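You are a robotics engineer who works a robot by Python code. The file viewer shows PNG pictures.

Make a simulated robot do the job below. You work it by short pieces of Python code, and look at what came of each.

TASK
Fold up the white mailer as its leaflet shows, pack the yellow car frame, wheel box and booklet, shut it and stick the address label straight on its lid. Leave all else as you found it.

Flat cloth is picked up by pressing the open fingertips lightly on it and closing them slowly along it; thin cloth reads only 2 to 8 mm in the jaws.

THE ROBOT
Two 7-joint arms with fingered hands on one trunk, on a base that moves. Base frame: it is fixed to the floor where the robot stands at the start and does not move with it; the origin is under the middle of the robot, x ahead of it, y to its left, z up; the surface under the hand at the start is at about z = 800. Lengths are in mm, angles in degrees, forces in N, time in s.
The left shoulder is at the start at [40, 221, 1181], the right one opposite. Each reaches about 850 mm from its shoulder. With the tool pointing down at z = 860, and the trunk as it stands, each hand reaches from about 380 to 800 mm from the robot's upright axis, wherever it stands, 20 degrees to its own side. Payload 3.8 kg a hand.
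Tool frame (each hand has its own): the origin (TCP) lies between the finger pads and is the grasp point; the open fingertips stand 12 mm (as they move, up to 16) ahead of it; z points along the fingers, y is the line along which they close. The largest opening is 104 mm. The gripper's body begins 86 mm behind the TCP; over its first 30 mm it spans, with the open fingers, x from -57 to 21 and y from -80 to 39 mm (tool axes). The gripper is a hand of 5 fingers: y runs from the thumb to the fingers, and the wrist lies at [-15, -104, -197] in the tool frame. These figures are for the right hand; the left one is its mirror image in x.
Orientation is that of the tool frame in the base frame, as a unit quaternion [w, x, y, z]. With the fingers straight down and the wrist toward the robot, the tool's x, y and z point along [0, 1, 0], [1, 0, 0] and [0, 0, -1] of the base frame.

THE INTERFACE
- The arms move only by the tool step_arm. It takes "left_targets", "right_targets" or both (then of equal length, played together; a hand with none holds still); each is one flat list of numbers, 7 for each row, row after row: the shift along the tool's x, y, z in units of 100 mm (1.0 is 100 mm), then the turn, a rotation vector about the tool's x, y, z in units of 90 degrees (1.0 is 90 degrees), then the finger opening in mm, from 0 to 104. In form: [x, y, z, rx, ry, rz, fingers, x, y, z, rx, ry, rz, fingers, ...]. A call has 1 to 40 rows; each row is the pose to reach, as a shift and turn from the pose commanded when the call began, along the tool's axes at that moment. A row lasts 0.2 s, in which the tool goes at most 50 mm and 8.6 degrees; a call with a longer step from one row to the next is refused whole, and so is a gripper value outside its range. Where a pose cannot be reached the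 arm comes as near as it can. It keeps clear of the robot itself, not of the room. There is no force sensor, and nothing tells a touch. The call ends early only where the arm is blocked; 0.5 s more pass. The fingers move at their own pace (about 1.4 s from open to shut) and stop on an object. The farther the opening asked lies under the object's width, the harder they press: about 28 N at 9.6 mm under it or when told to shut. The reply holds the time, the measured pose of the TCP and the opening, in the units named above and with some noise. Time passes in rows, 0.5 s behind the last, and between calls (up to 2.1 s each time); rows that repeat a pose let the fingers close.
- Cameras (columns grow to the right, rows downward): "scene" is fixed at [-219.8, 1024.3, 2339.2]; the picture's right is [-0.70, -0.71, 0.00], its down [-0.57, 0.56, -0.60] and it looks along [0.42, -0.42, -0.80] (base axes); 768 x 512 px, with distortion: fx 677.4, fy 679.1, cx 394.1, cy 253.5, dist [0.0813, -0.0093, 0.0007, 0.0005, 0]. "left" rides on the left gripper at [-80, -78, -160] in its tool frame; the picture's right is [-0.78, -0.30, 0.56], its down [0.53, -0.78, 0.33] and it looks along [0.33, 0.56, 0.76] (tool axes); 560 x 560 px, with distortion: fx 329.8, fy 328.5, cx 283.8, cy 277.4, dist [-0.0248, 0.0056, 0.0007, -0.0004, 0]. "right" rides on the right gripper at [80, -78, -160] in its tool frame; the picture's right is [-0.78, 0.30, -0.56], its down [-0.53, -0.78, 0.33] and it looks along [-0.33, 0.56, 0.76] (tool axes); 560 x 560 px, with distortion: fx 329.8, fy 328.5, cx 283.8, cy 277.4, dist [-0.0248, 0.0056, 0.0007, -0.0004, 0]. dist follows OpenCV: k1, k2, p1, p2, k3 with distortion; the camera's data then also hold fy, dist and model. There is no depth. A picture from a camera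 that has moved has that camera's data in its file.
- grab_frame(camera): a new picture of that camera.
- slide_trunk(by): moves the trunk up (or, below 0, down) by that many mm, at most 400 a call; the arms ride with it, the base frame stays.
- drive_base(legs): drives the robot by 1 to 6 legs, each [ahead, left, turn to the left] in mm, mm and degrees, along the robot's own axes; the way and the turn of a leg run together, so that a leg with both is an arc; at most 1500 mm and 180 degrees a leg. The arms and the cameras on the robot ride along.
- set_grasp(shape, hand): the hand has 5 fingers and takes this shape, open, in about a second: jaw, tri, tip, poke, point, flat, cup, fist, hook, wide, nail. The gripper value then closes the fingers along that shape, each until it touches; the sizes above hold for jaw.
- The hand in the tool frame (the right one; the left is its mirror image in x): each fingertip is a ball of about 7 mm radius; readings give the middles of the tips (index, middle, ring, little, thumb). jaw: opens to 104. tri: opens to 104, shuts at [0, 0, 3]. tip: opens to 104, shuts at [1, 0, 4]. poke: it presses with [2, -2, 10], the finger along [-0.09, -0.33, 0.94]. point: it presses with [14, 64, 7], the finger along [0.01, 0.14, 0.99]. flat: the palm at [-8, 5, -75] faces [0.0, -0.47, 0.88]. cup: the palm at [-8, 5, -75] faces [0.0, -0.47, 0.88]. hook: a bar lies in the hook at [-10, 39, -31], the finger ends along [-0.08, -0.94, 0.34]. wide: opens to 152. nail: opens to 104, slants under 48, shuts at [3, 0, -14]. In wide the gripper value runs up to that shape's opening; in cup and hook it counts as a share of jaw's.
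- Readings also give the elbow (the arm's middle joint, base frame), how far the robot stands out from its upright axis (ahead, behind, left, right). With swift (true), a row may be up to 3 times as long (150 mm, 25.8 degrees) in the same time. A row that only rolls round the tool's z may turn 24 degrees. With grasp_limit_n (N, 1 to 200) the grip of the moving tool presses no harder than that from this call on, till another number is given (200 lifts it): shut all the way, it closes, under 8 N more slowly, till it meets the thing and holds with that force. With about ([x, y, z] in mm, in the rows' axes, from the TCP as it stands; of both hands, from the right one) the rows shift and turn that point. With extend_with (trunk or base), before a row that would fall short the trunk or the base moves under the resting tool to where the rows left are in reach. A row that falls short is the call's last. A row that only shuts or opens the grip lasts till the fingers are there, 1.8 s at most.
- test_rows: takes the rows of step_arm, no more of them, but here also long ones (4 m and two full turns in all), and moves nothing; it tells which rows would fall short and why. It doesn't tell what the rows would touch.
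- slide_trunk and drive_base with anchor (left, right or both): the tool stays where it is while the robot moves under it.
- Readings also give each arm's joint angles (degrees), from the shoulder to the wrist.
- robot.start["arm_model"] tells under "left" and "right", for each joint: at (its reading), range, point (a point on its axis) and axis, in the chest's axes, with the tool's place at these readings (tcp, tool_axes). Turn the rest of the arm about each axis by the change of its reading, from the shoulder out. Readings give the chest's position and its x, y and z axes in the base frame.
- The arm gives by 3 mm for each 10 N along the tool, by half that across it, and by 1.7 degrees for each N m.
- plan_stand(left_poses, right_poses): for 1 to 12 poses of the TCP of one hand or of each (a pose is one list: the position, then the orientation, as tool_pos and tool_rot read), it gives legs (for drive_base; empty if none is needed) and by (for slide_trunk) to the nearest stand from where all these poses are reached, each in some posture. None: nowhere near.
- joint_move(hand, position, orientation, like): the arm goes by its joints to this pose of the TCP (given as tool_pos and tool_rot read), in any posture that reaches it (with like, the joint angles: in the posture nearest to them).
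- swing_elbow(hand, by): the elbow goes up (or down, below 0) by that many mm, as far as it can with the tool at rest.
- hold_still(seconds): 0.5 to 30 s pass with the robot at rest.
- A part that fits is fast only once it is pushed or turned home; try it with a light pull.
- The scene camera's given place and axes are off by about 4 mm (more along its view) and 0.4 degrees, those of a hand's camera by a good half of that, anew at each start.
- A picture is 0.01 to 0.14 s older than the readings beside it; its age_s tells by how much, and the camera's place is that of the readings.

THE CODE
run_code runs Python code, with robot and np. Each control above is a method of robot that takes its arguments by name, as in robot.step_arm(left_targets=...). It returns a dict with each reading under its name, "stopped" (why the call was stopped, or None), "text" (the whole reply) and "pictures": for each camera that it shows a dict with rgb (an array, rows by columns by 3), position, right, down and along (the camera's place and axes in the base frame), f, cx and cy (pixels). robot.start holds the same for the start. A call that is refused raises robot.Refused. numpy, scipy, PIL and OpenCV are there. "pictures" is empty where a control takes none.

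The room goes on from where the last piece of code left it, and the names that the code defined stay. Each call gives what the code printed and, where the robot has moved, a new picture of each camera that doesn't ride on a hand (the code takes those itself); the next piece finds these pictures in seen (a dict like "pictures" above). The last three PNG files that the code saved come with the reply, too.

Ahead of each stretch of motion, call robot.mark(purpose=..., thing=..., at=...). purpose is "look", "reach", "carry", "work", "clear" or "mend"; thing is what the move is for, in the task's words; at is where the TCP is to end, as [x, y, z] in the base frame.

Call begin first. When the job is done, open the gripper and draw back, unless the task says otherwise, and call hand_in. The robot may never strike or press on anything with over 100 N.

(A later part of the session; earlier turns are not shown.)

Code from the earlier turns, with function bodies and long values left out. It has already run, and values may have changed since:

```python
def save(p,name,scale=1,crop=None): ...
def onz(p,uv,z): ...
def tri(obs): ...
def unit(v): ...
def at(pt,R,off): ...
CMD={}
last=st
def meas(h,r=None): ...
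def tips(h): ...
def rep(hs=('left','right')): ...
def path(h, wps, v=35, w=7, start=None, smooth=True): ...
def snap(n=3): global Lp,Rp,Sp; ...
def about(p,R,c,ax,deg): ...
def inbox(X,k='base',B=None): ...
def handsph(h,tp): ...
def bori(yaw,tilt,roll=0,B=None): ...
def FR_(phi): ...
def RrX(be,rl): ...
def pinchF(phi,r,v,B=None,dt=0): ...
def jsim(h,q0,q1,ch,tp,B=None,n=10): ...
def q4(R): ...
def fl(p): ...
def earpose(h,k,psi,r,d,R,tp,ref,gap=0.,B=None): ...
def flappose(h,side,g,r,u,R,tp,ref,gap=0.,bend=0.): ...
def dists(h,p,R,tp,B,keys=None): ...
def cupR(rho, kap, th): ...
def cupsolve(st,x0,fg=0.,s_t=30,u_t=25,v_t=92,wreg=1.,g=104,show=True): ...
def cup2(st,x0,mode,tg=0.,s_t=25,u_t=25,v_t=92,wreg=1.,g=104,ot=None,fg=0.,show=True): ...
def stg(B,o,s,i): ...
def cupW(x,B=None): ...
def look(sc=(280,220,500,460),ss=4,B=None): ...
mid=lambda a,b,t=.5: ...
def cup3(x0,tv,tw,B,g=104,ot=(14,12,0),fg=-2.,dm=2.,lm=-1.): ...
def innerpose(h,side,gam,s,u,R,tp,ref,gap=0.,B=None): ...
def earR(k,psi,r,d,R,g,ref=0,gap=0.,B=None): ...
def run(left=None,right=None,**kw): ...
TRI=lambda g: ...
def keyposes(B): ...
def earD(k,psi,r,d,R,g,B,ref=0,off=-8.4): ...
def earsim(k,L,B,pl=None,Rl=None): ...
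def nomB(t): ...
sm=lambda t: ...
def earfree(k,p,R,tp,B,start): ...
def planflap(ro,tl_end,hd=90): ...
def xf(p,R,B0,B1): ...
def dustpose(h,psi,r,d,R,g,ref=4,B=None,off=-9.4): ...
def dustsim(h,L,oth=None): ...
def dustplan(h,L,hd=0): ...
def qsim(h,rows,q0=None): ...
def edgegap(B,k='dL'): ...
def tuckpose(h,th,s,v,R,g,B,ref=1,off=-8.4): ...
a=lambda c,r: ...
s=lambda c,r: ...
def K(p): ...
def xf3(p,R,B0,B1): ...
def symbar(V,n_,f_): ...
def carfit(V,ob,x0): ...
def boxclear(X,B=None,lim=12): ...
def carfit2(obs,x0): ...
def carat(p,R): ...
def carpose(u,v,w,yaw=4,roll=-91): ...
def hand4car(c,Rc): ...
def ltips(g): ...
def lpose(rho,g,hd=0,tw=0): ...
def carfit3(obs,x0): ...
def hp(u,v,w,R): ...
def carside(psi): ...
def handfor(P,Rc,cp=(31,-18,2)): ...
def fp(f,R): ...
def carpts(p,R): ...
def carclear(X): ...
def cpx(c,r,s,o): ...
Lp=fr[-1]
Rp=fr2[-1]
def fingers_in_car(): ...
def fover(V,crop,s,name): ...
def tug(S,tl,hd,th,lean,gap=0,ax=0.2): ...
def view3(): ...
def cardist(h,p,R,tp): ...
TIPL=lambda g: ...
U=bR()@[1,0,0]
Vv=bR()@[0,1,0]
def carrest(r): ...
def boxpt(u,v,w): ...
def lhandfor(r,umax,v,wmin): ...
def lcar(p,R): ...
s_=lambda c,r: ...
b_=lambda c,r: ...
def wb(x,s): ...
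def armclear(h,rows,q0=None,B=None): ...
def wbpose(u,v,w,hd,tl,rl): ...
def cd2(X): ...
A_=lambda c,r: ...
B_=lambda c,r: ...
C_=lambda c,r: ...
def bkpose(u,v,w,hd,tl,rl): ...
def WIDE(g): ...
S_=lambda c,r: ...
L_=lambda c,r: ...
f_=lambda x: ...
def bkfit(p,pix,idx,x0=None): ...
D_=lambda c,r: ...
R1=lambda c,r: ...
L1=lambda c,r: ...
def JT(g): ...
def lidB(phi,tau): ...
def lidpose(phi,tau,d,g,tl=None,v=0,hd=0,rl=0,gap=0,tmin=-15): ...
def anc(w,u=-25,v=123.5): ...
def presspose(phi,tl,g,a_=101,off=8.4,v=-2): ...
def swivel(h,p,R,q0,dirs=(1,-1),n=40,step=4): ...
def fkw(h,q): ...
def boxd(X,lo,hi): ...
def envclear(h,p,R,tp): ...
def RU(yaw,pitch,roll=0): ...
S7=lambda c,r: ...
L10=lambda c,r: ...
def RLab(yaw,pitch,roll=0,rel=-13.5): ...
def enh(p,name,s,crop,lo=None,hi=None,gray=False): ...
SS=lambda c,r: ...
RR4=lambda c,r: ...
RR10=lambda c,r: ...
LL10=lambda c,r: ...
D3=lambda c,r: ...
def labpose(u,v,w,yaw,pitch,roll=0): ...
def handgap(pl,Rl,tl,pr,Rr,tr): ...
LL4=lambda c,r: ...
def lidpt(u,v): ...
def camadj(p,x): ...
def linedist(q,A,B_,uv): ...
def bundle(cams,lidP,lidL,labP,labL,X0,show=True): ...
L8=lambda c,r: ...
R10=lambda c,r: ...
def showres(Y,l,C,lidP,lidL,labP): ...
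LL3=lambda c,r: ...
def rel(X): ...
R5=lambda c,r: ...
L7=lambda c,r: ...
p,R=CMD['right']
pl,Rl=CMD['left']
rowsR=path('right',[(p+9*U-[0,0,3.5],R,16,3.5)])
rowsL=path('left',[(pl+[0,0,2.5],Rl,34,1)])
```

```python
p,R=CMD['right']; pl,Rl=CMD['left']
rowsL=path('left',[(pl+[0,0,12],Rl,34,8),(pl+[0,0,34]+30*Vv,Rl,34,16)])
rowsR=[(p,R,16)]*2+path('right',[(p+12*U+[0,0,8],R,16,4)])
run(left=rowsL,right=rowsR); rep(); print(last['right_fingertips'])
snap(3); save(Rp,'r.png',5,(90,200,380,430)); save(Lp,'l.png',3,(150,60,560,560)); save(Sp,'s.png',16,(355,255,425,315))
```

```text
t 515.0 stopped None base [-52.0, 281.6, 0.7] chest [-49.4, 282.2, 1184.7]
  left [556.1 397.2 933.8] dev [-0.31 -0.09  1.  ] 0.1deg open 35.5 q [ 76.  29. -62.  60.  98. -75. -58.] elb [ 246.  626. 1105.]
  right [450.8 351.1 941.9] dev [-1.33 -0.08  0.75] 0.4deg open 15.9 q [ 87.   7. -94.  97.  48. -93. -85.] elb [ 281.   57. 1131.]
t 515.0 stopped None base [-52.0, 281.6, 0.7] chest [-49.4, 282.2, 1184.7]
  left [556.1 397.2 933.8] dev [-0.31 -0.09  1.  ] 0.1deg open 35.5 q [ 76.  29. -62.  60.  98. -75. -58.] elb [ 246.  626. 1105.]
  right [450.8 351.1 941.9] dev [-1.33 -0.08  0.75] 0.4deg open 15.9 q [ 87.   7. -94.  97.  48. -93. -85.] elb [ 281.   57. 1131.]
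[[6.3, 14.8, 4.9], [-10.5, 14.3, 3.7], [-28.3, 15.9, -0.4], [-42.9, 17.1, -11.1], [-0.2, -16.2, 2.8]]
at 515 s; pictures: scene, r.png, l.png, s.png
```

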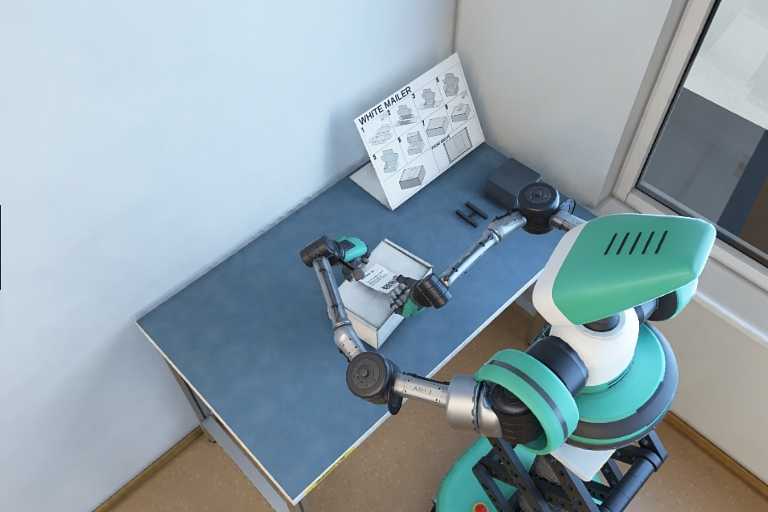

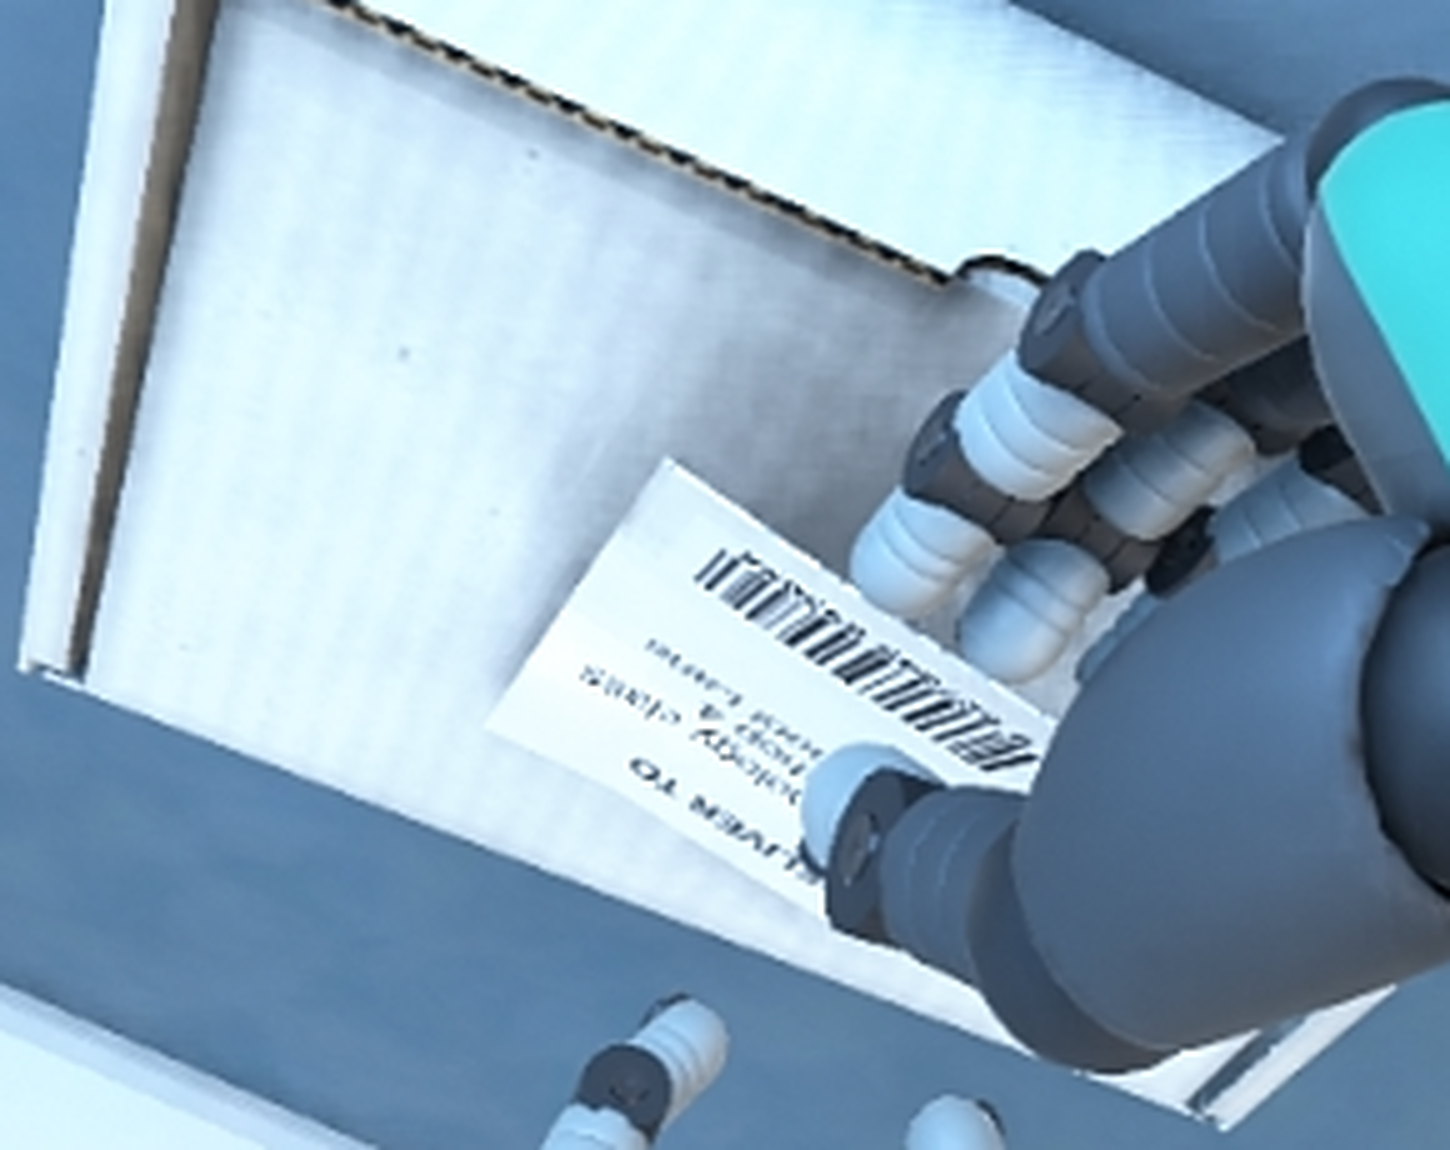

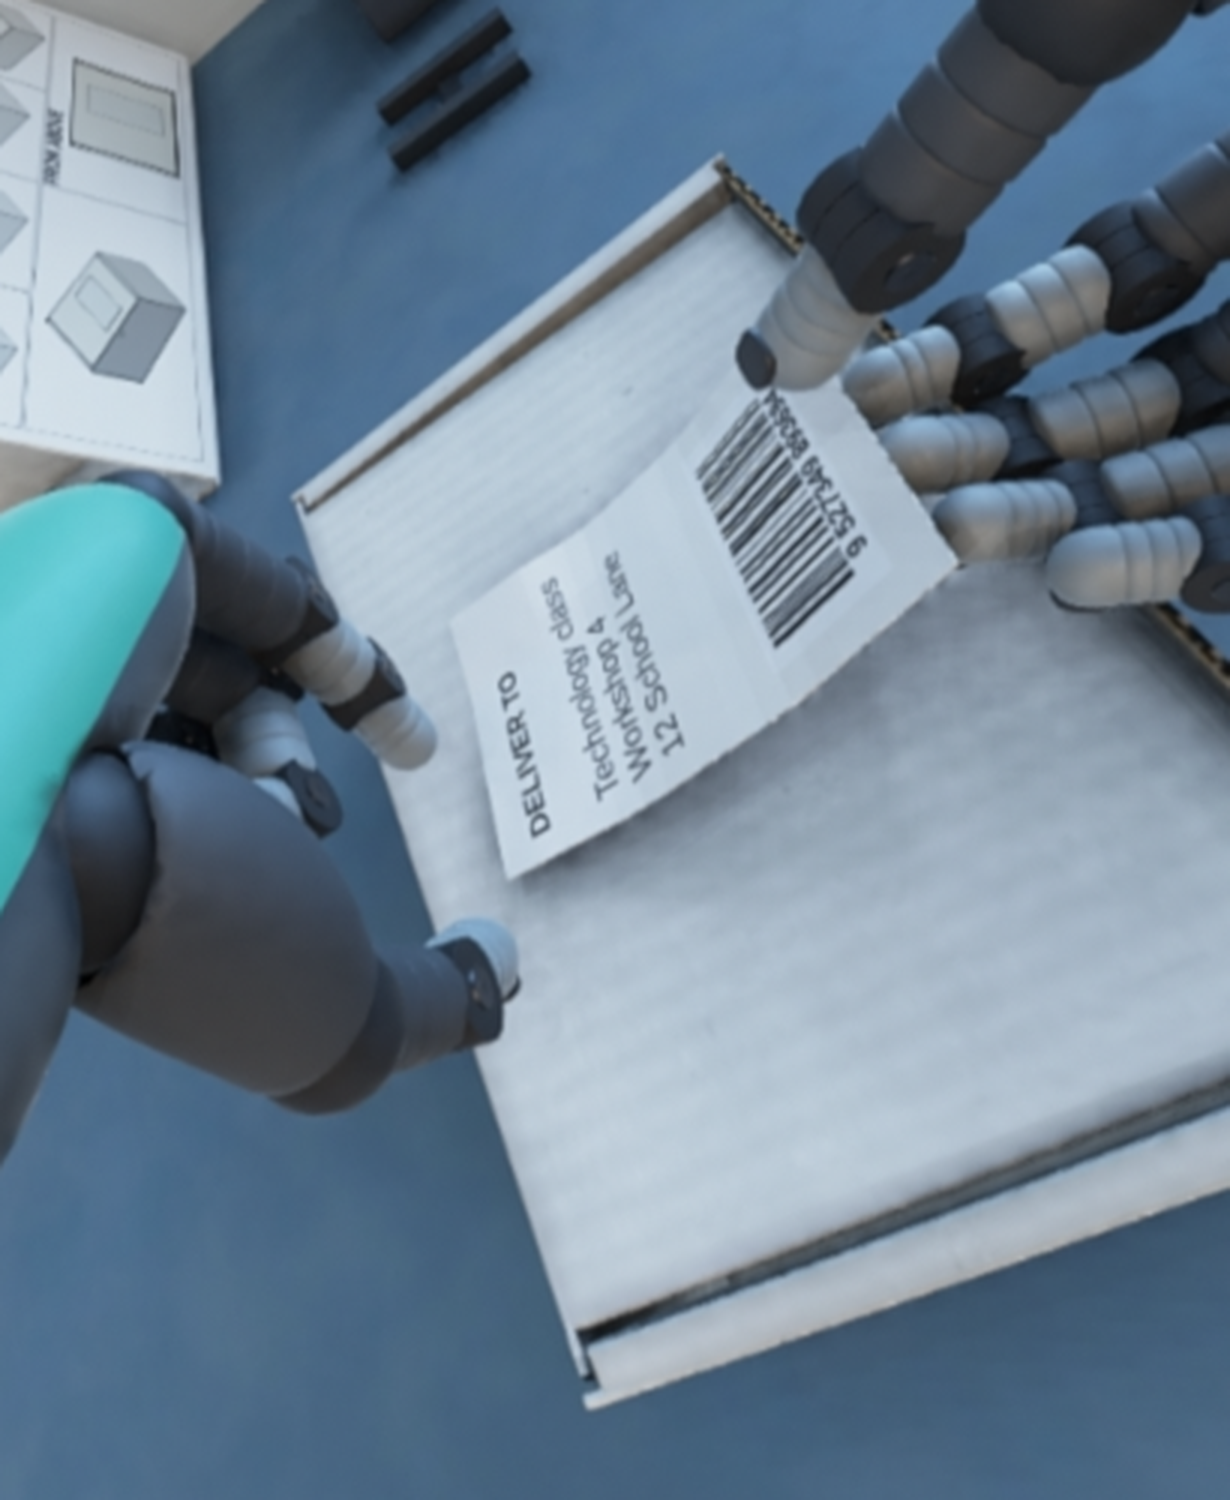

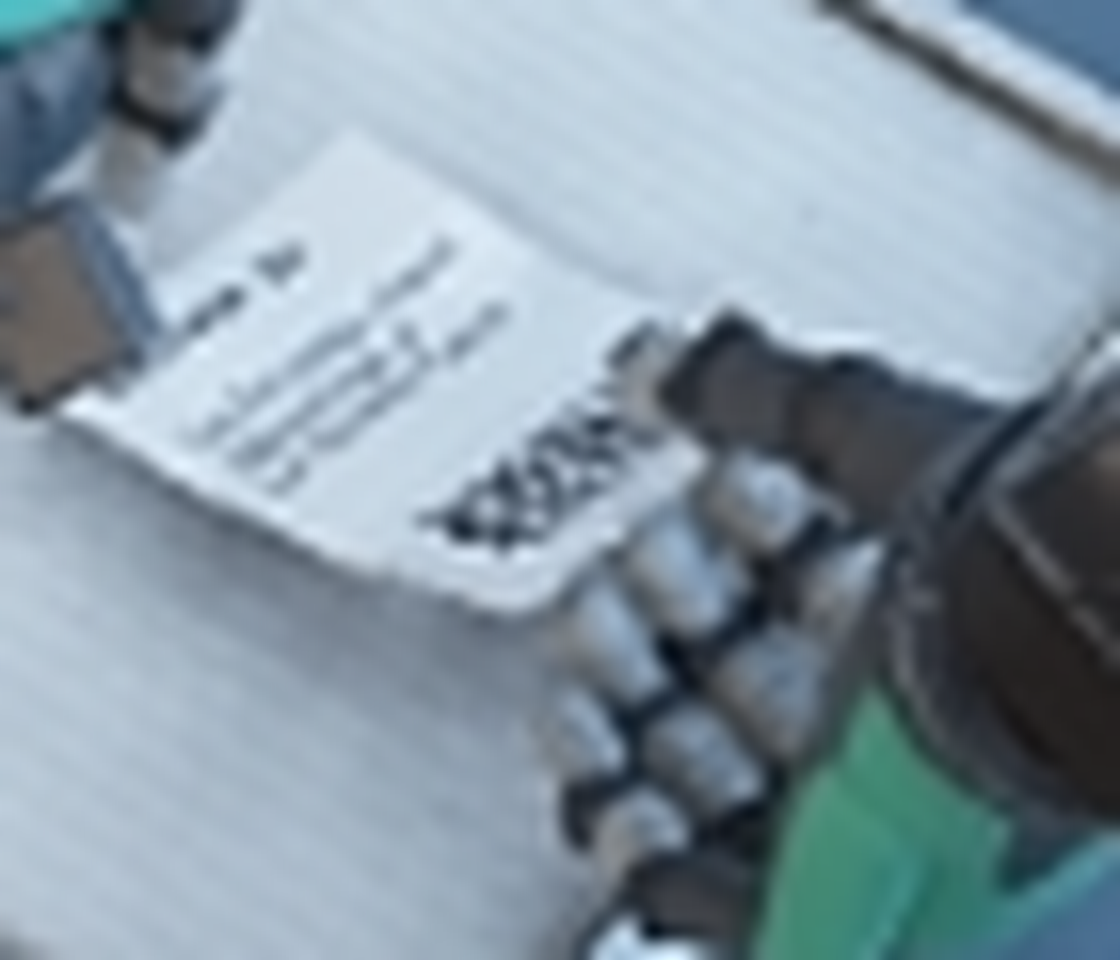

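```python
S16=lambda c,r: cpx(c,r,16,(355,255))
enh(Sp,'s.png',10,(320,230,440,340),lo=np.array([130,140,150]),hi=np.array([235,240,245])); save(Rp,'r.png',10,(200,270,330,380)); save(Lp,'l.png',9,(390,150,510,280))
lidP=[('R',(1,-1),R5(85,692)),('R',(1,1),R5(1188,1110)),('L',(1,-1),LL3(302,517)),('L',(1,1),LL3(576,1331)),('L',(-1,-1),LL3(731,203))]
lidL=[('L',(1,-1),(1,1),LL3(430,925)),('L',(1,1),(-1,1),LL3(1228,1068)),('L',(-1,-1),(-1,1),LL3(1228,712)),('R',(1,-1),(-1,-1),R5(215,30)),('R',(-1,-1),(-1,1),R5(1020,308))]
labP=[('R','farR',R5(484,728)),('L','farR',LL3(450,620)),('R','t0r',R5(640,768)),('L','t0r',LL3(507,680)),('R','bcR',R5(697,582)),('L','bcR',LL3(697,473)),('R','bcL',R5(992,768)),('L','bcL',LL3(778,648)),('R','t1r',R5(588,673)),('L','t1r',LL3(548,585))]
X0={n:np.array([0,0,100.]) for n in ['farR','t0r','bcR','bcL','t1r']}
Y,l,C=bundle({'R':Rp,'L':Lp},lidP,lidL,labP,[],X0)
for w_ in (88,92,96,100): print('farL',rel(onz(C['L'],[LL3(508,880)],801.3+w_)[0]))
for w_ in (122,126,130,134): print('nearL',rel(onz(C['L'],[LL3(960,565)],801.3+w_)[0]),'nearR',rel(onz(C['R'],[R5(668,457)],801.3+w_-6)[0]))
print([rel(x) for x in tips('right')])
```

```text
lid [ -1.9   0.9   0.8 154.6 225.4   6.7] maxres 2.07
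farR rel. lid centre [ 44.4 -44.5  89. ]
t0r rel. lid centre [ 36.2 -17.1  90.8]
bcR rel. lid centre [-28.6 -24.1 107. ]
bcL rel. lid centre [-22.3  25.7 113.2]
t1r rel. lid centre [ 15.4 -32.3  93.1]
farL [56.7 27.6 88. ]
farL [55.1 29.4 92. ]
farL [53.4 31.1 96. ]
farL [ 51.7  32.8 100. ]
nearL [-54.1  34.6 122. ] nearR [-56.6 -35.3 116. ]
nearL [-53.5  36.5 126. ] nearR [-60.3 -35.4 120. ]
nearL [-52.8  38.4 130. ] nearR [-64.  -35.4 124. ]
nearL [-52.2  40.3 134. ] nearR [-67.7 -35.4 128. ]
[array([-62.4,  -3.7, 125.4]), array([-59.1,  12.8, 125.4]), array([-58.9,  31.1, 124.3]), array([-65.3,  48. , 126.1]), array([-52. ,   1.9, 154.8])]
at 515 s; pictures: s.png, r.png, l.png
```

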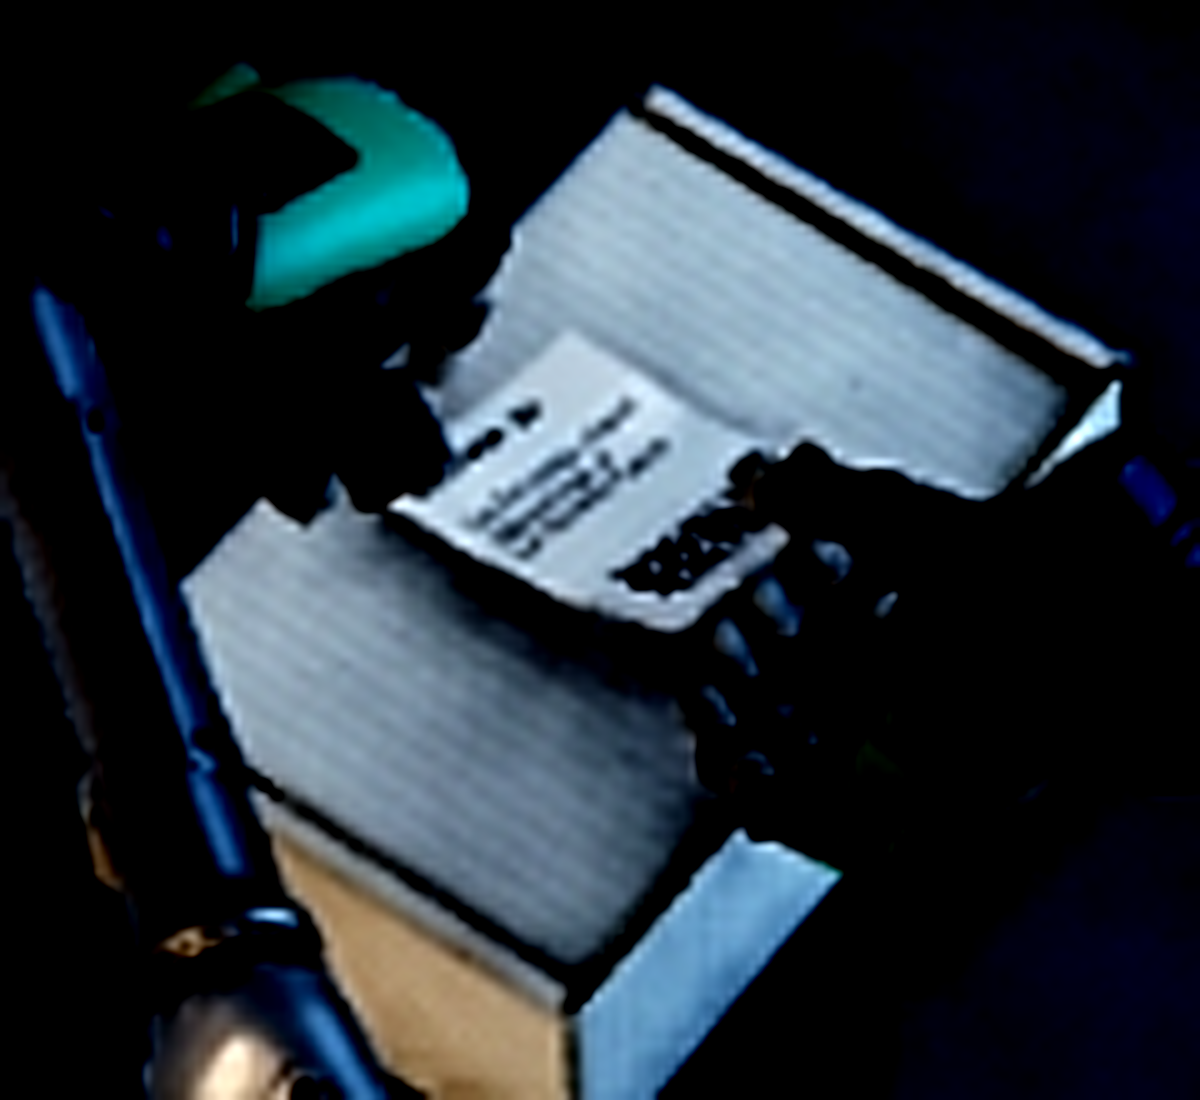

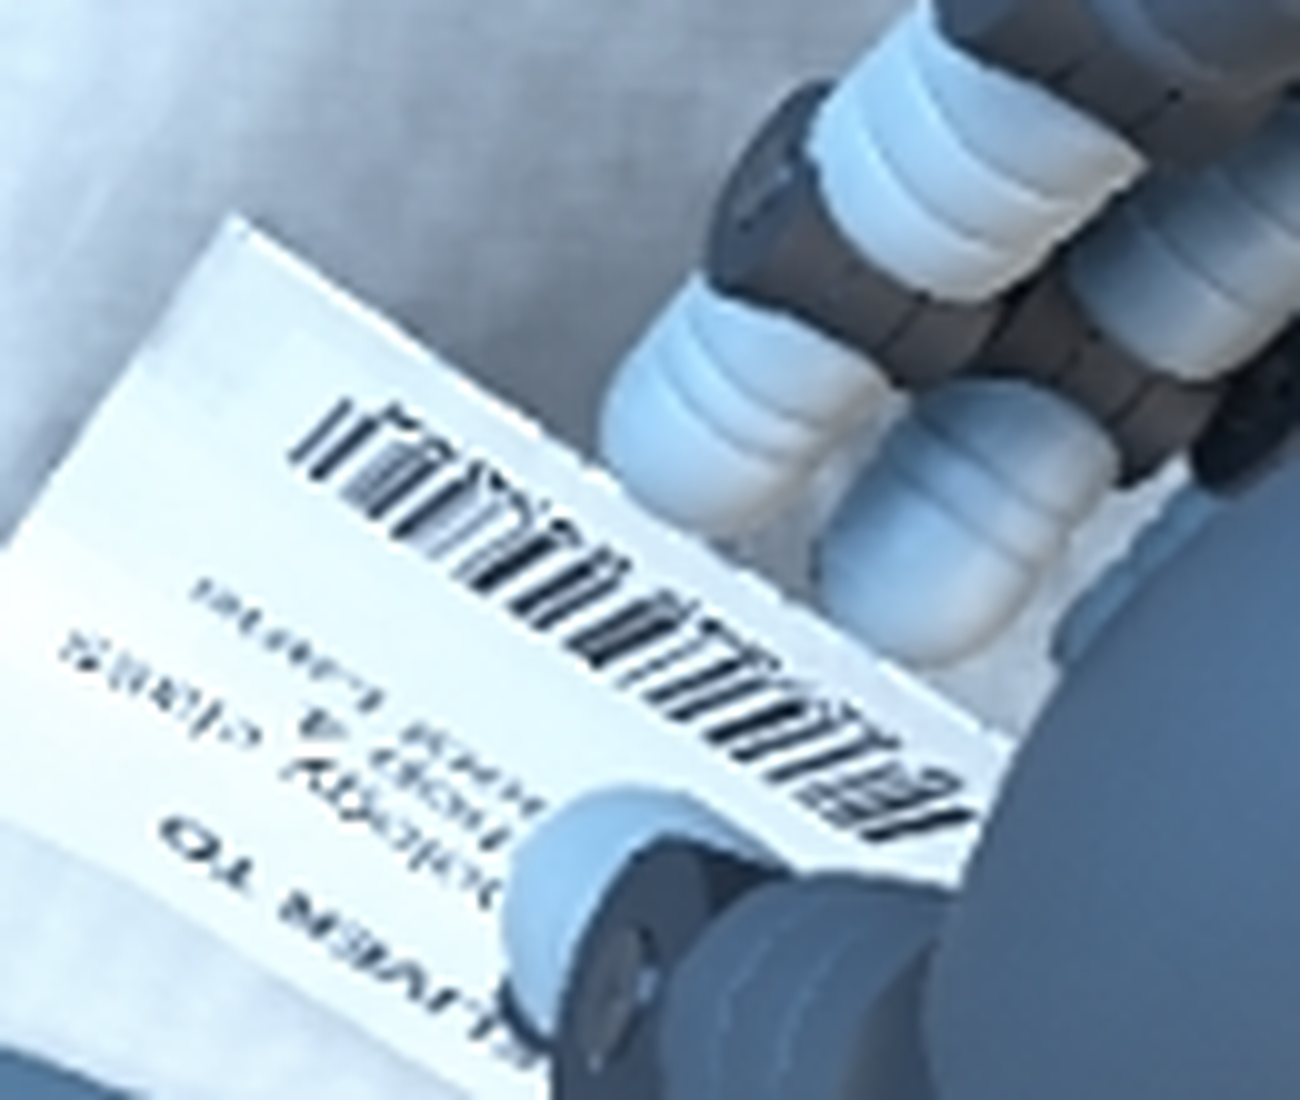

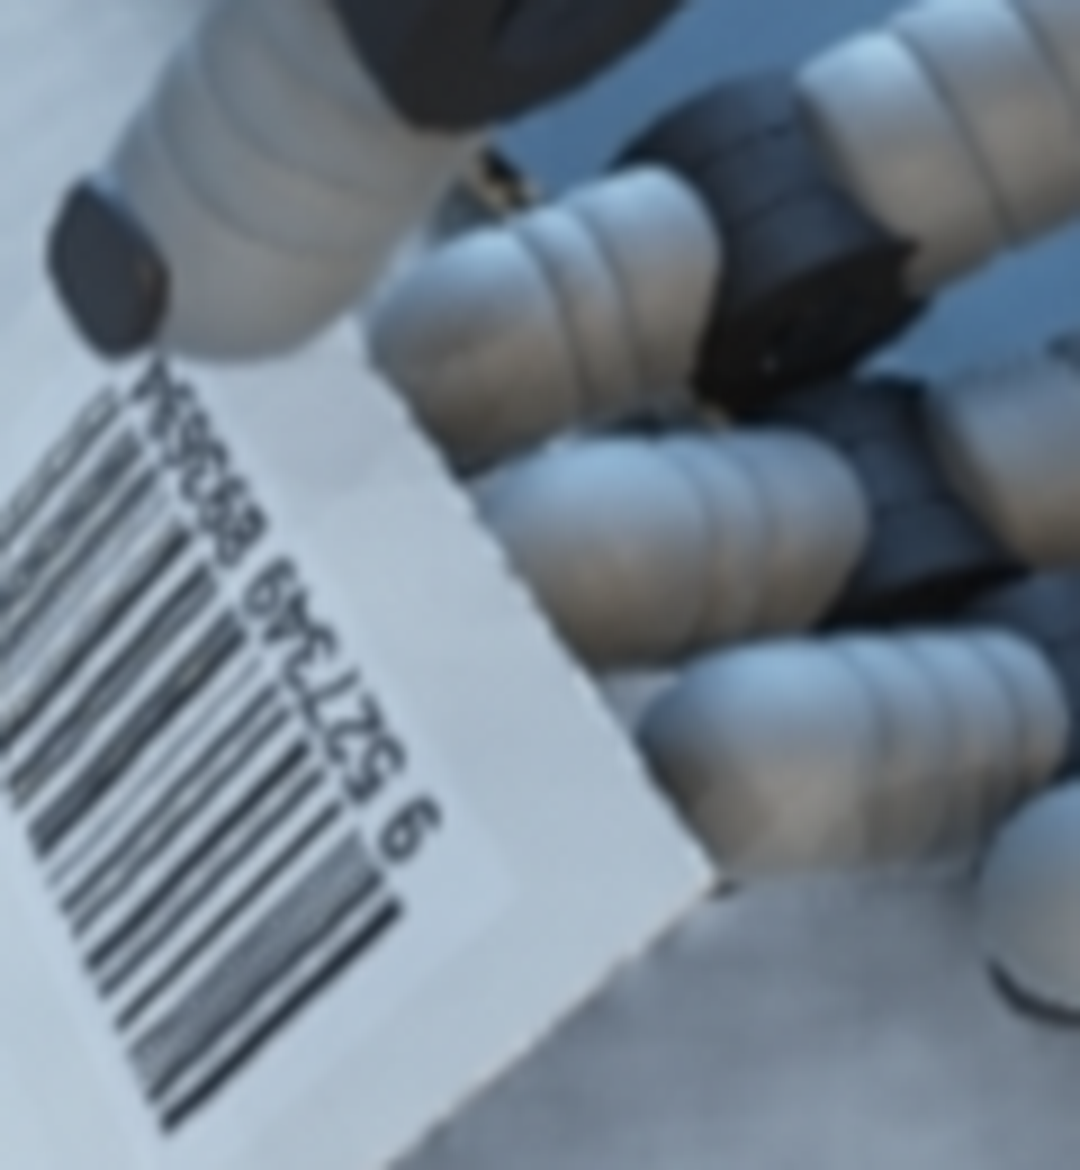

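```python
LID=dict(u=-1.5,v=1.0,yaw=0.6)
def lidp(u,v,w):
    c,s_=np.cos(np.radians(LID['yaw'])),np.sin(np.radians(LID['yaw']));return boxpt(LID['u']+c*u-s_*v,LID['v']+s_*u+c*v,w)
p,R=CMD['right']; piv=lidp(-56.5,1,124)
p2,R2=about(p,R,piv,U,-5.5); p2,R2=about(p2,R2,piv,[0,0,1],4.5); p2=p2+[0,0,1]-1*Vv
print(envclear('right',p,R,JT(16))['box'],envclear('right',p2,R2,JT(16))['box'])
rowsR=path('right',[(p2,R2,16)],w=2.0)
run(right=rowsR); rep(['right']); print(last['right_fingertips'])
snap(3); save(Rp,'r.png',5,(90,200,380,430)); save(Lp,'l.png',3,(150,60,560,560))
```

```text
14 12
t 516.2 stopped None base [-52.0, 281.6, 0.7] chest [-49.4, 282.3, 1184.7]
  left [556.  397.2 933.7] dev [-0.41 -0.09  0.9 ] 0.1deg open 35.5 q [ 76.  29. -62.  60.  98. -75. -58.] elb [ 246.  626. 1105.]
  right [449.6 351.  941.7] dev [-2.25 -0.42 -0.22] 0.5deg open 16.3 q [ 88.   6. -96.  98.  48. -94. -89.] elb [ 285.   60. 1137.]
t 516.2 stopped None base [-52.0, 281.6, 0.7] chest [-49.4, 282.3, 1184.7]
  right [449.6 351.  941.7] dev [-2.25 -0.42 -0.22] 0.5deg open 16.3 q [ 88.   6. -96.  98.  48. -94. -89.] elb [ 285.   60. 1137.]
[[6.0, 16.0, 3.4], [-10.5, 14.3, 3.7], [-28.3, 15.9, -0.4], [-42.9, 17.1, -11.1], [-0.2, -16.2, 2.8]]
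at 516 s; pictures: scene, r.png, l.png
```

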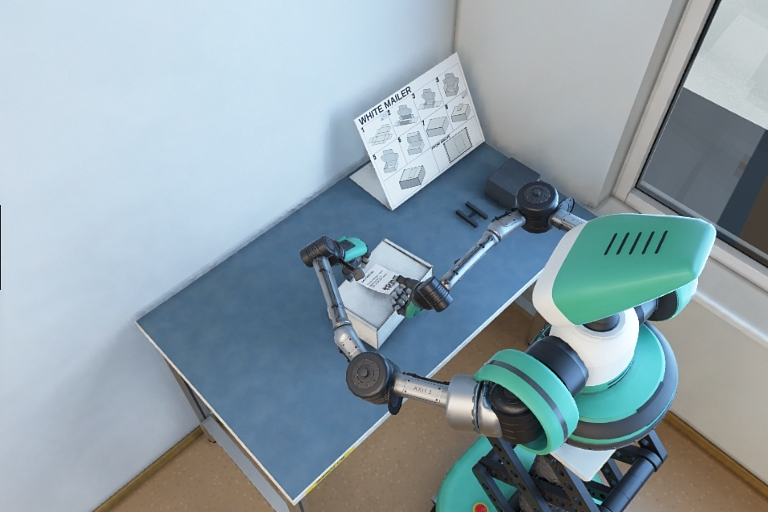

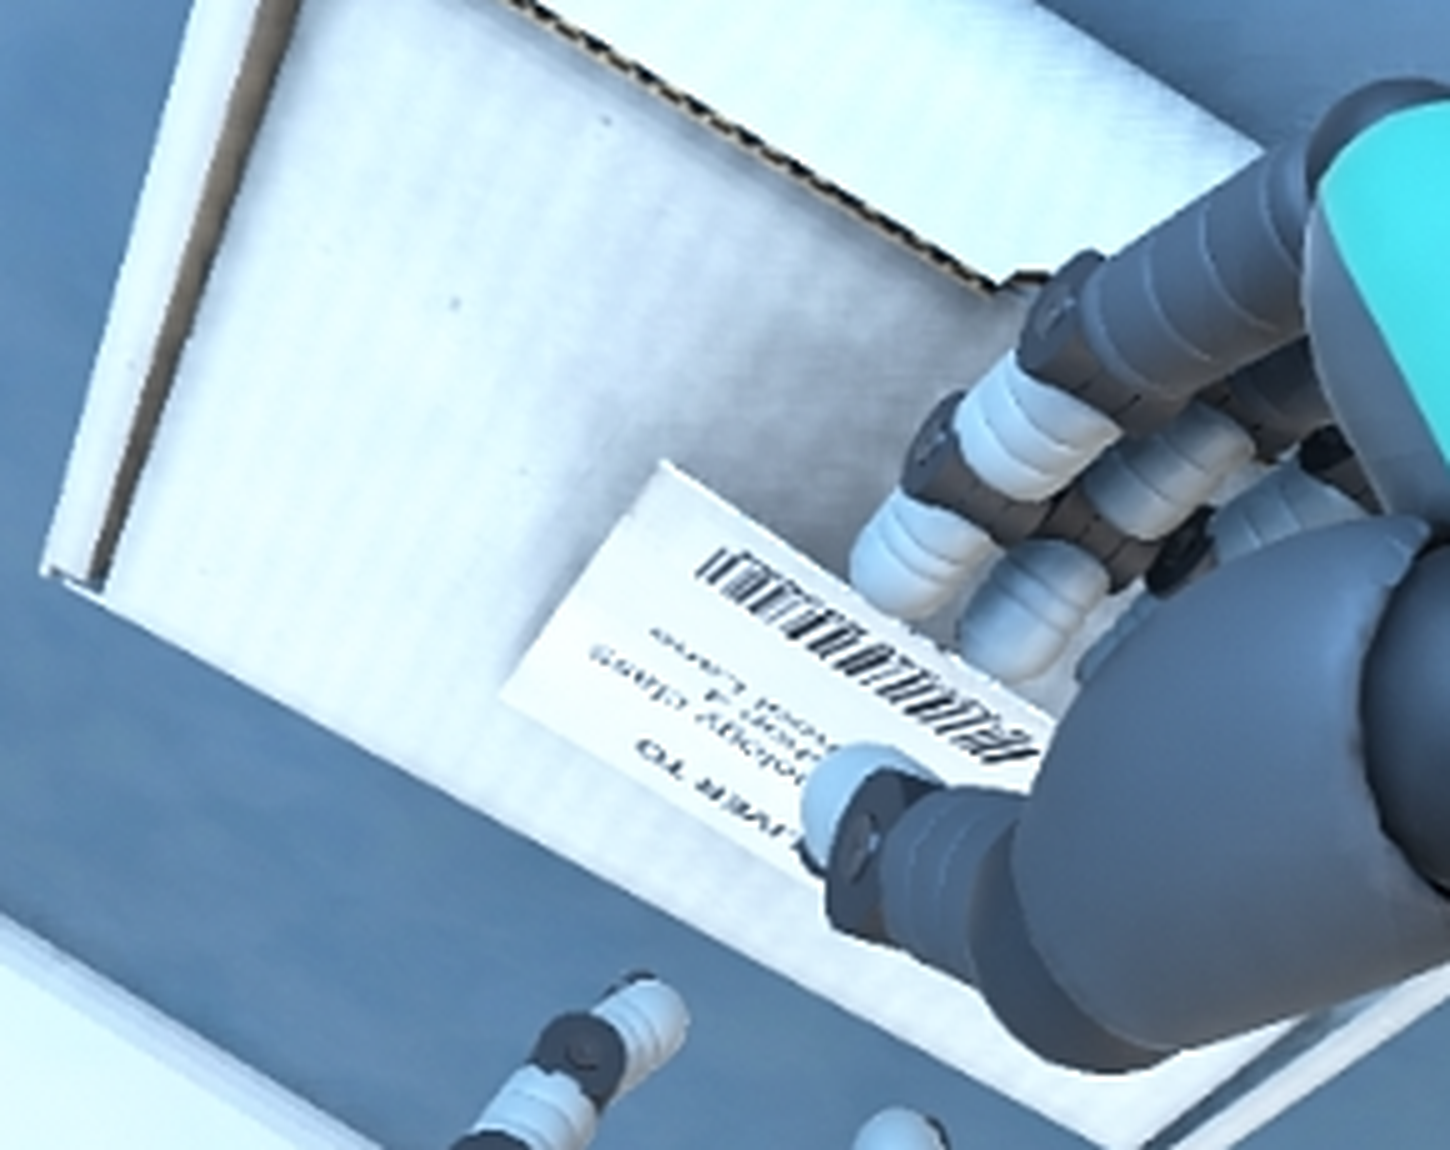

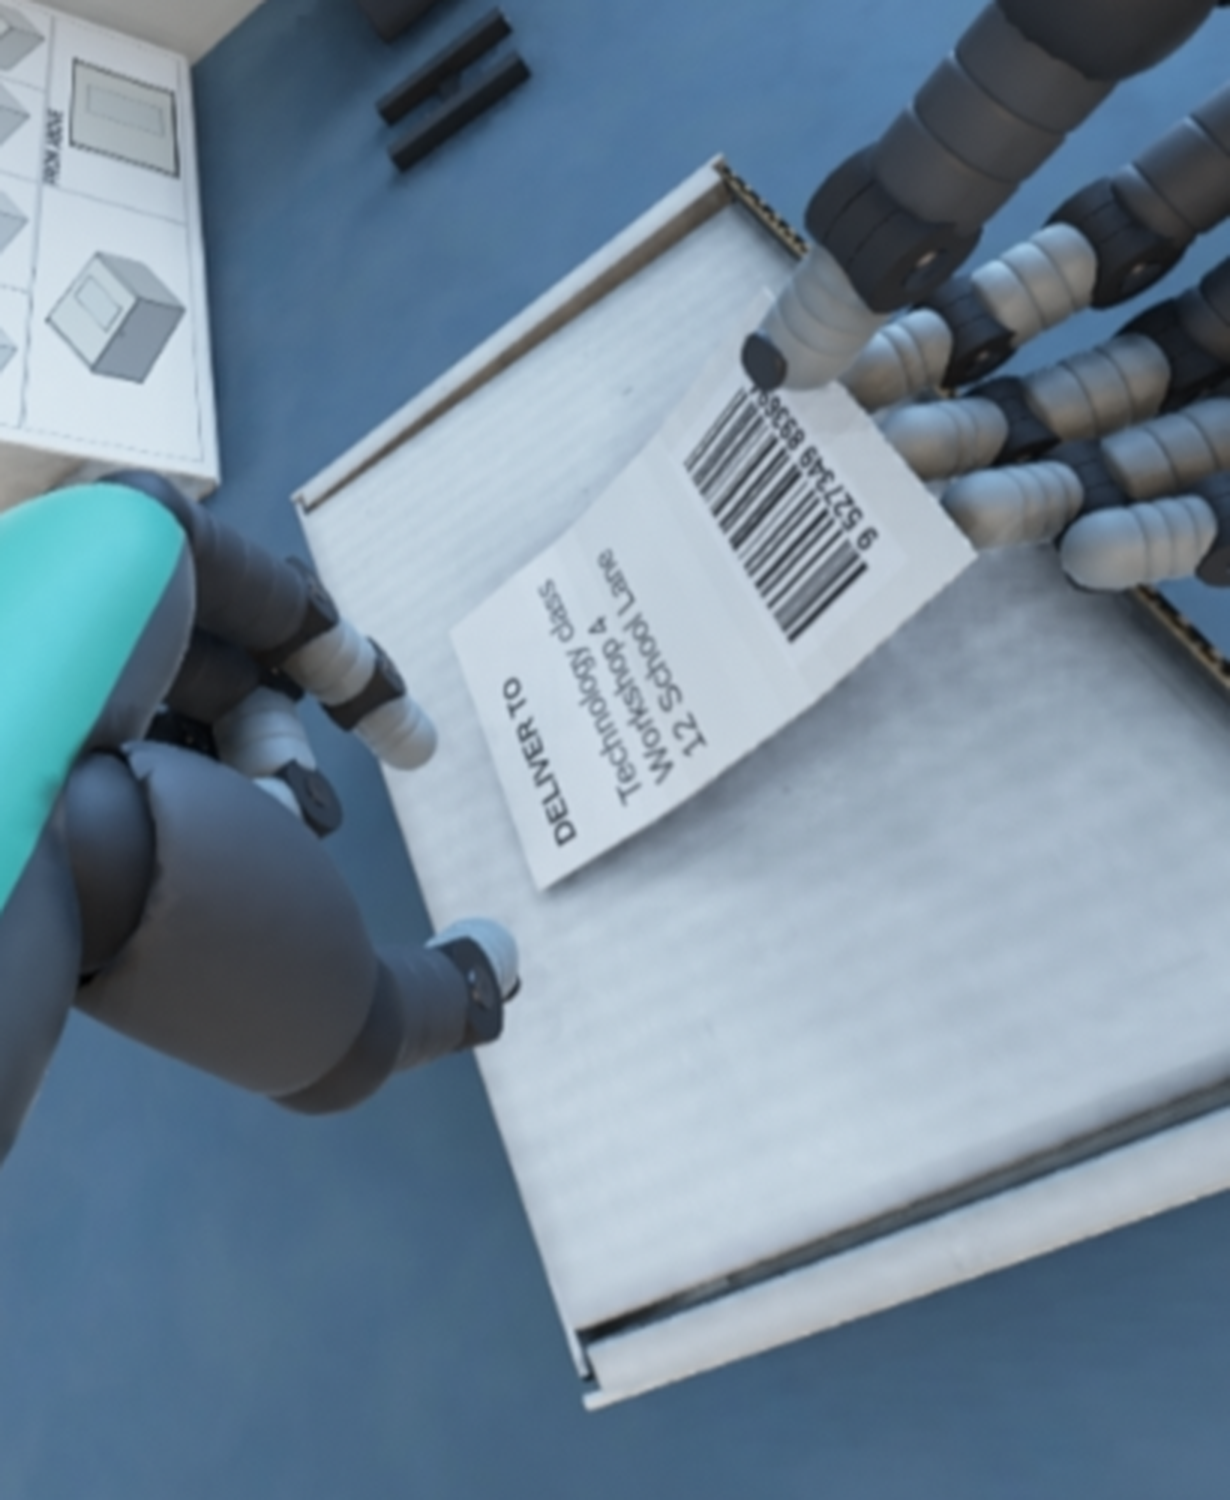

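```python
lidP=[('R',(1,-1),R5(103,604)),('L',(1,-1),LL3(302,517)),('L',(1,1),LL3(576,1331)),('L',(-1,-1),LL3(731,203))]
lidL=[('L',(1,-1),(1,1),LL3(430,925)),('L',(1,1),(-1,1),LL3(1228,1068)),('L',(-1,-1),(-1,1),LL3(1228,712)),('R',(1,-1),(-1,-1),R5(298,15)),('R',(1,-1),(1,1),R5(1105,1147))]
labP=[('R','farR',R5(500,695)),('L','farR',LL3(450,628)),('R','t0r',R5(648,749)),('L','t0r',LL3(511,686)),('R','bcR',R5(698,578)),('L','bcR',LL3(686,463)),('R','bcL',R5(1010,760)),('L','bcL',LL3(794,641)),('R','t1r',R5(598,654)),('L','t1r',LL3(545,587)),('R','nearR',R5(664,460)),('L','nearR',LL3(766,286))]
X0={n:np.array([0,0,100.]) for n in ['farR','t0r','bcR','bcL','t1r','nearR']}
Y,l,C=bundle({'R':Rp,'L':Lp},lidP,lidL,labP,[],X0)
for w_ in (88,90,92): print('farL',rel(onz(C['L'],[LL3(542,890)],801.3+w_)[0]))
for w_ in (122,126,130): print('nearL',rel(onz(C['L'],[LL3(978,553)],801.3+w_)[0]))
print([rel(x) for x in tips('right')])
pR_,RR_=meas('right')
```

```text
lid [ -2.4   1.5   0.8 154.9 225.8   6.2] maxres 2.03
farR rel. lid centre [ 45.4 -42.4  88.7]
t0r rel. lid centre [ 36.2 -15.4  90.4]
bcR rel. lid centre [-27.9 -25.4 111.1]
bcL rel. lid centre [-25.8  25.7 111.4]
t1r rel. lid centre [ 16.1 -31.5  94.6]
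nearR rel. lid centre [-60.3 -37.6 128.5]
farL [49.9 33.9 88. ]
farL [49.2 34.7 90. ]
farL [48.4 35.5 92. ]
nearL [-57.5  34.3 122. ]
nearL [-56.8  36.2 126. ]
nearL [-56.1  38.1 130. ]
[array([-64.3,  -5.2, 125.2]), array([-60.6,  10.9, 124.3]), array([-61.8,  29. , 121.5]), array([-69.6,  45.4, 121.6]), array([-52.7,   3.5, 154.6])]
at 516 s; pictures: none, as the robot has not moved
```

```python
LID=dict(u=-2.0,v=1.3,yaw=0.7)
Ul=unit(lidp(1,0,0)-lidp(0,0,0));Vl=np.cross([0,0,1],Ul)
def lidw(u): return 89.4-(77-u)/154*5.5
mir=np.array([-1,1,1.]); TL=np.array(last['left_fingertips']); TR=np.array(last['right_fingertips'])
p,R=CMD['right']; dv=pR_-p
piv=lidp(-58.4,-0.3,127)-dv
def layp(dp,hh_,yaw=3,u=-57.5,v=0):
    a_,b_=about(p,R,piv,[0,0,1],yaw);a_,b_=about(a_,b_,piv,Vl,dp);return a_+lidp(u,v,lidw(u)+hh_)-dv-piv,b_
def lowclear(pp,RR):
    S,N=handsph('right',TR);X=S[:,:3]@RR.T+pp+dv;Y=np.array([inbox(x) for x in X]);uu=Y[:,0]-LID['u']
    d1=np.where(uu>-76,Y[:,2]-lidw(uu),99)-S[:,3];d2=np.hypot(uu+80,(Y[:,2]-88).clip(0))-1.5-S[:,3]
    return round(d1.min(),1),str(N[d1.argmin()]),round(d2.min(),1),str(N[d2.argmin()])
for dp in (15,25,35,45,55):
    for hh_ in (20,10):
        pp,RR=layp(dp,hh_)
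        print(dp,hh_,lowclear(pp,RR),[[handgap(at(lidp(u,0,lidw(u)+7),bori(-90,2,rl),[0,0,3.5]),bori(-90,2,rl),TL*mir,pp,RR,TR)[0] for u in (0,-15,-30,-42)] for rl in (0,-20,-30)])
for rl in (0,-20,-30):
    Rl=bori(-90,2,rl);pl=at(lidp(-30,0,lidw(-30)+7),Rl,[0,0,3.5]);S,N=handsph('left',TL*mir);X=S[:,:3]@Rl.T+pl;d=X[:,2]-S[:,3]-801.3-87;k=[i for i in np.argsort(d) if N[i] not in('index3','thumb3')][0]
    print(rl,N[k],d[k].round(),inbox(pl+Rl@[15,-104,-197]).round(),qsim('left',[(pl,Rl,34)]*3))
```

```text
15 20 (np.float64(4.8), 'ring3', np.float64(-3.6), 'ring2') [[16, 6, -4, -10], [42, 27, 13, 2], [46, 33, 19, 8]]
15 10 (np.float64(-5.2), 'ring3', np.float64(-8.4), 'ring2') [[16, 4, -6, -13], [40, 27, 13, 1], [40, 30, 18, 6]]
25 20 (np.float64(9.2), 'ring3', np.float64(0.8), 'ring2') [[-1, -6, -8, -13], [38, 23, 8, -3], [41, 29, 14, 3]]
25 10 (np.float64(-0.8), 'ring3', np.float64(-6.8), 'ring2') [[-5, -11, -13, -12], [36, 23, 9, -2], [36, 26, 14, 2]]
35 20 (np.float64(11.6), 'ring3', np.float64(5.3), 'ring2') [[-8, -5, -10, -21], [16, 5, -5, -11], [37, 25, 10, -1]]
35 10 (np.float64(1.6), 'ring3', np.float64(-3.9), 'ring2') [[-10, -7, -6, -15], [12, 1, -7, -14], [31, 22, 9, -2]]
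45 20 (np.float64(13.1), 'ring3', np.float64(9.4), 'ring3') [[0, -8, -22, -26], [-7, -13, -14, -11], [13, 4, -6, -11]]
45 10 (np.float64(3.1), 'ring3', np.float64(-0.4), 'ring3') [[-2, -12, -19, -26], [-12, -16, -17, -14], [7, -3, -10, -14]]
55 20 (np.float64(14.1), 'middle3', np.float64(12.8), 'ring3') [[-21, -23, -30, -39], [-15, -10, -5, -16], [-11, -15, -16, -13]]
55 10 (np.float64(4.1), 'middle3', np.float64(3.0), 'ring3') [[-26, -28, -37, -40], [-17, -12, -7, -14], [-19, -21, -18, -15]]
0 index2 12.0 [-17. 112. 289.] ('emax 0 mmin 50 dq 1', array([ 69.,  37., -67.,  84.,  95., -64., -45.]))
-20 index2 11.0 [ 49. 112. 272.] ('emax 0 mmin 34 dq 1', array([ 73.,  26., -67.,  60., 108., -80., -49.]))
-30 thumb2 10.0 [ 79. 112. 255.] ('emax 0 mmin 26 dq 1', array([ 75.,  18., -67.,  43., 112., -89., -51.]))
at 516 s; pictures: none, as the robot has not moved
```

```python
pp,RR=layp(23,25,yaw=3.2,u=-54.5,v=0.3); print(lowclear(pp,RR))
mid=layp(11.5,35,yaw=2.4,u=-57,v=0.3); print(lowclear(*mid))
rowsR=path('right',[(*mid,16,6),(pp,RR,16,6)],w=4)
print(len(rowsR),qsim('right',rowsR))
run(right=rowsR); rep(['right']); print(last['right_fingertips'])
snap(3); save(Rp,'r.png',4,(60,160,420,470)); save(Lp,'l.png',3,(150,60,560,560))
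```

```text
(np.float64(12.4), 'ring3', np.float64(4.8), 'ring2')
(np.float64(18.6), 'ring3', np.float64(9.8), 'ring2')
6 ('emax 0 mmin 24 dq 6', array([  97.,    2., -100.,   80.,   79.,  -87., -108.]))
t 517.9 stopped None base [-52.0, 281.6, 0.7] chest [-49.2, 282.3, 1184.3]
  left [556.2 397.2 933.7] dev [-0.21 -0.09  0.9 ] 0.1deg open 35.5 q [ 76.  29. -62.  60.  98. -75. -58.] elb [ 244.  626. 1103.]
  right [460.2 352.3 923.8] dev [-0.65 -1.13 -0.95] 0.2deg open 15.6 q [  88.    3.  -89.   80.   68.  -95. -110.] elb [ 282.   81. 1138.]
t 517.9 stopped None base [-52.0, 281.6, 0.7] chest [-49.2, 282.3, 1184.3]
  right [460.2 352.3 923.8] dev [-0.65 -1.13 -0.95] 0.2deg open 15.6 q [  88.    3.  -89.   80.   68.  -95. -110.] elb [ 282.   81. 1138.]
[[5.7, 14.9, 5.9], [-10.5, 14.3, 3.7], [-28.3, 15.9, -0.4], [-42.9, 17.1, -11.1], [-0.2, -16.2, 2.8]]
at 518 s; pictures: scene, r.png, l.png
```

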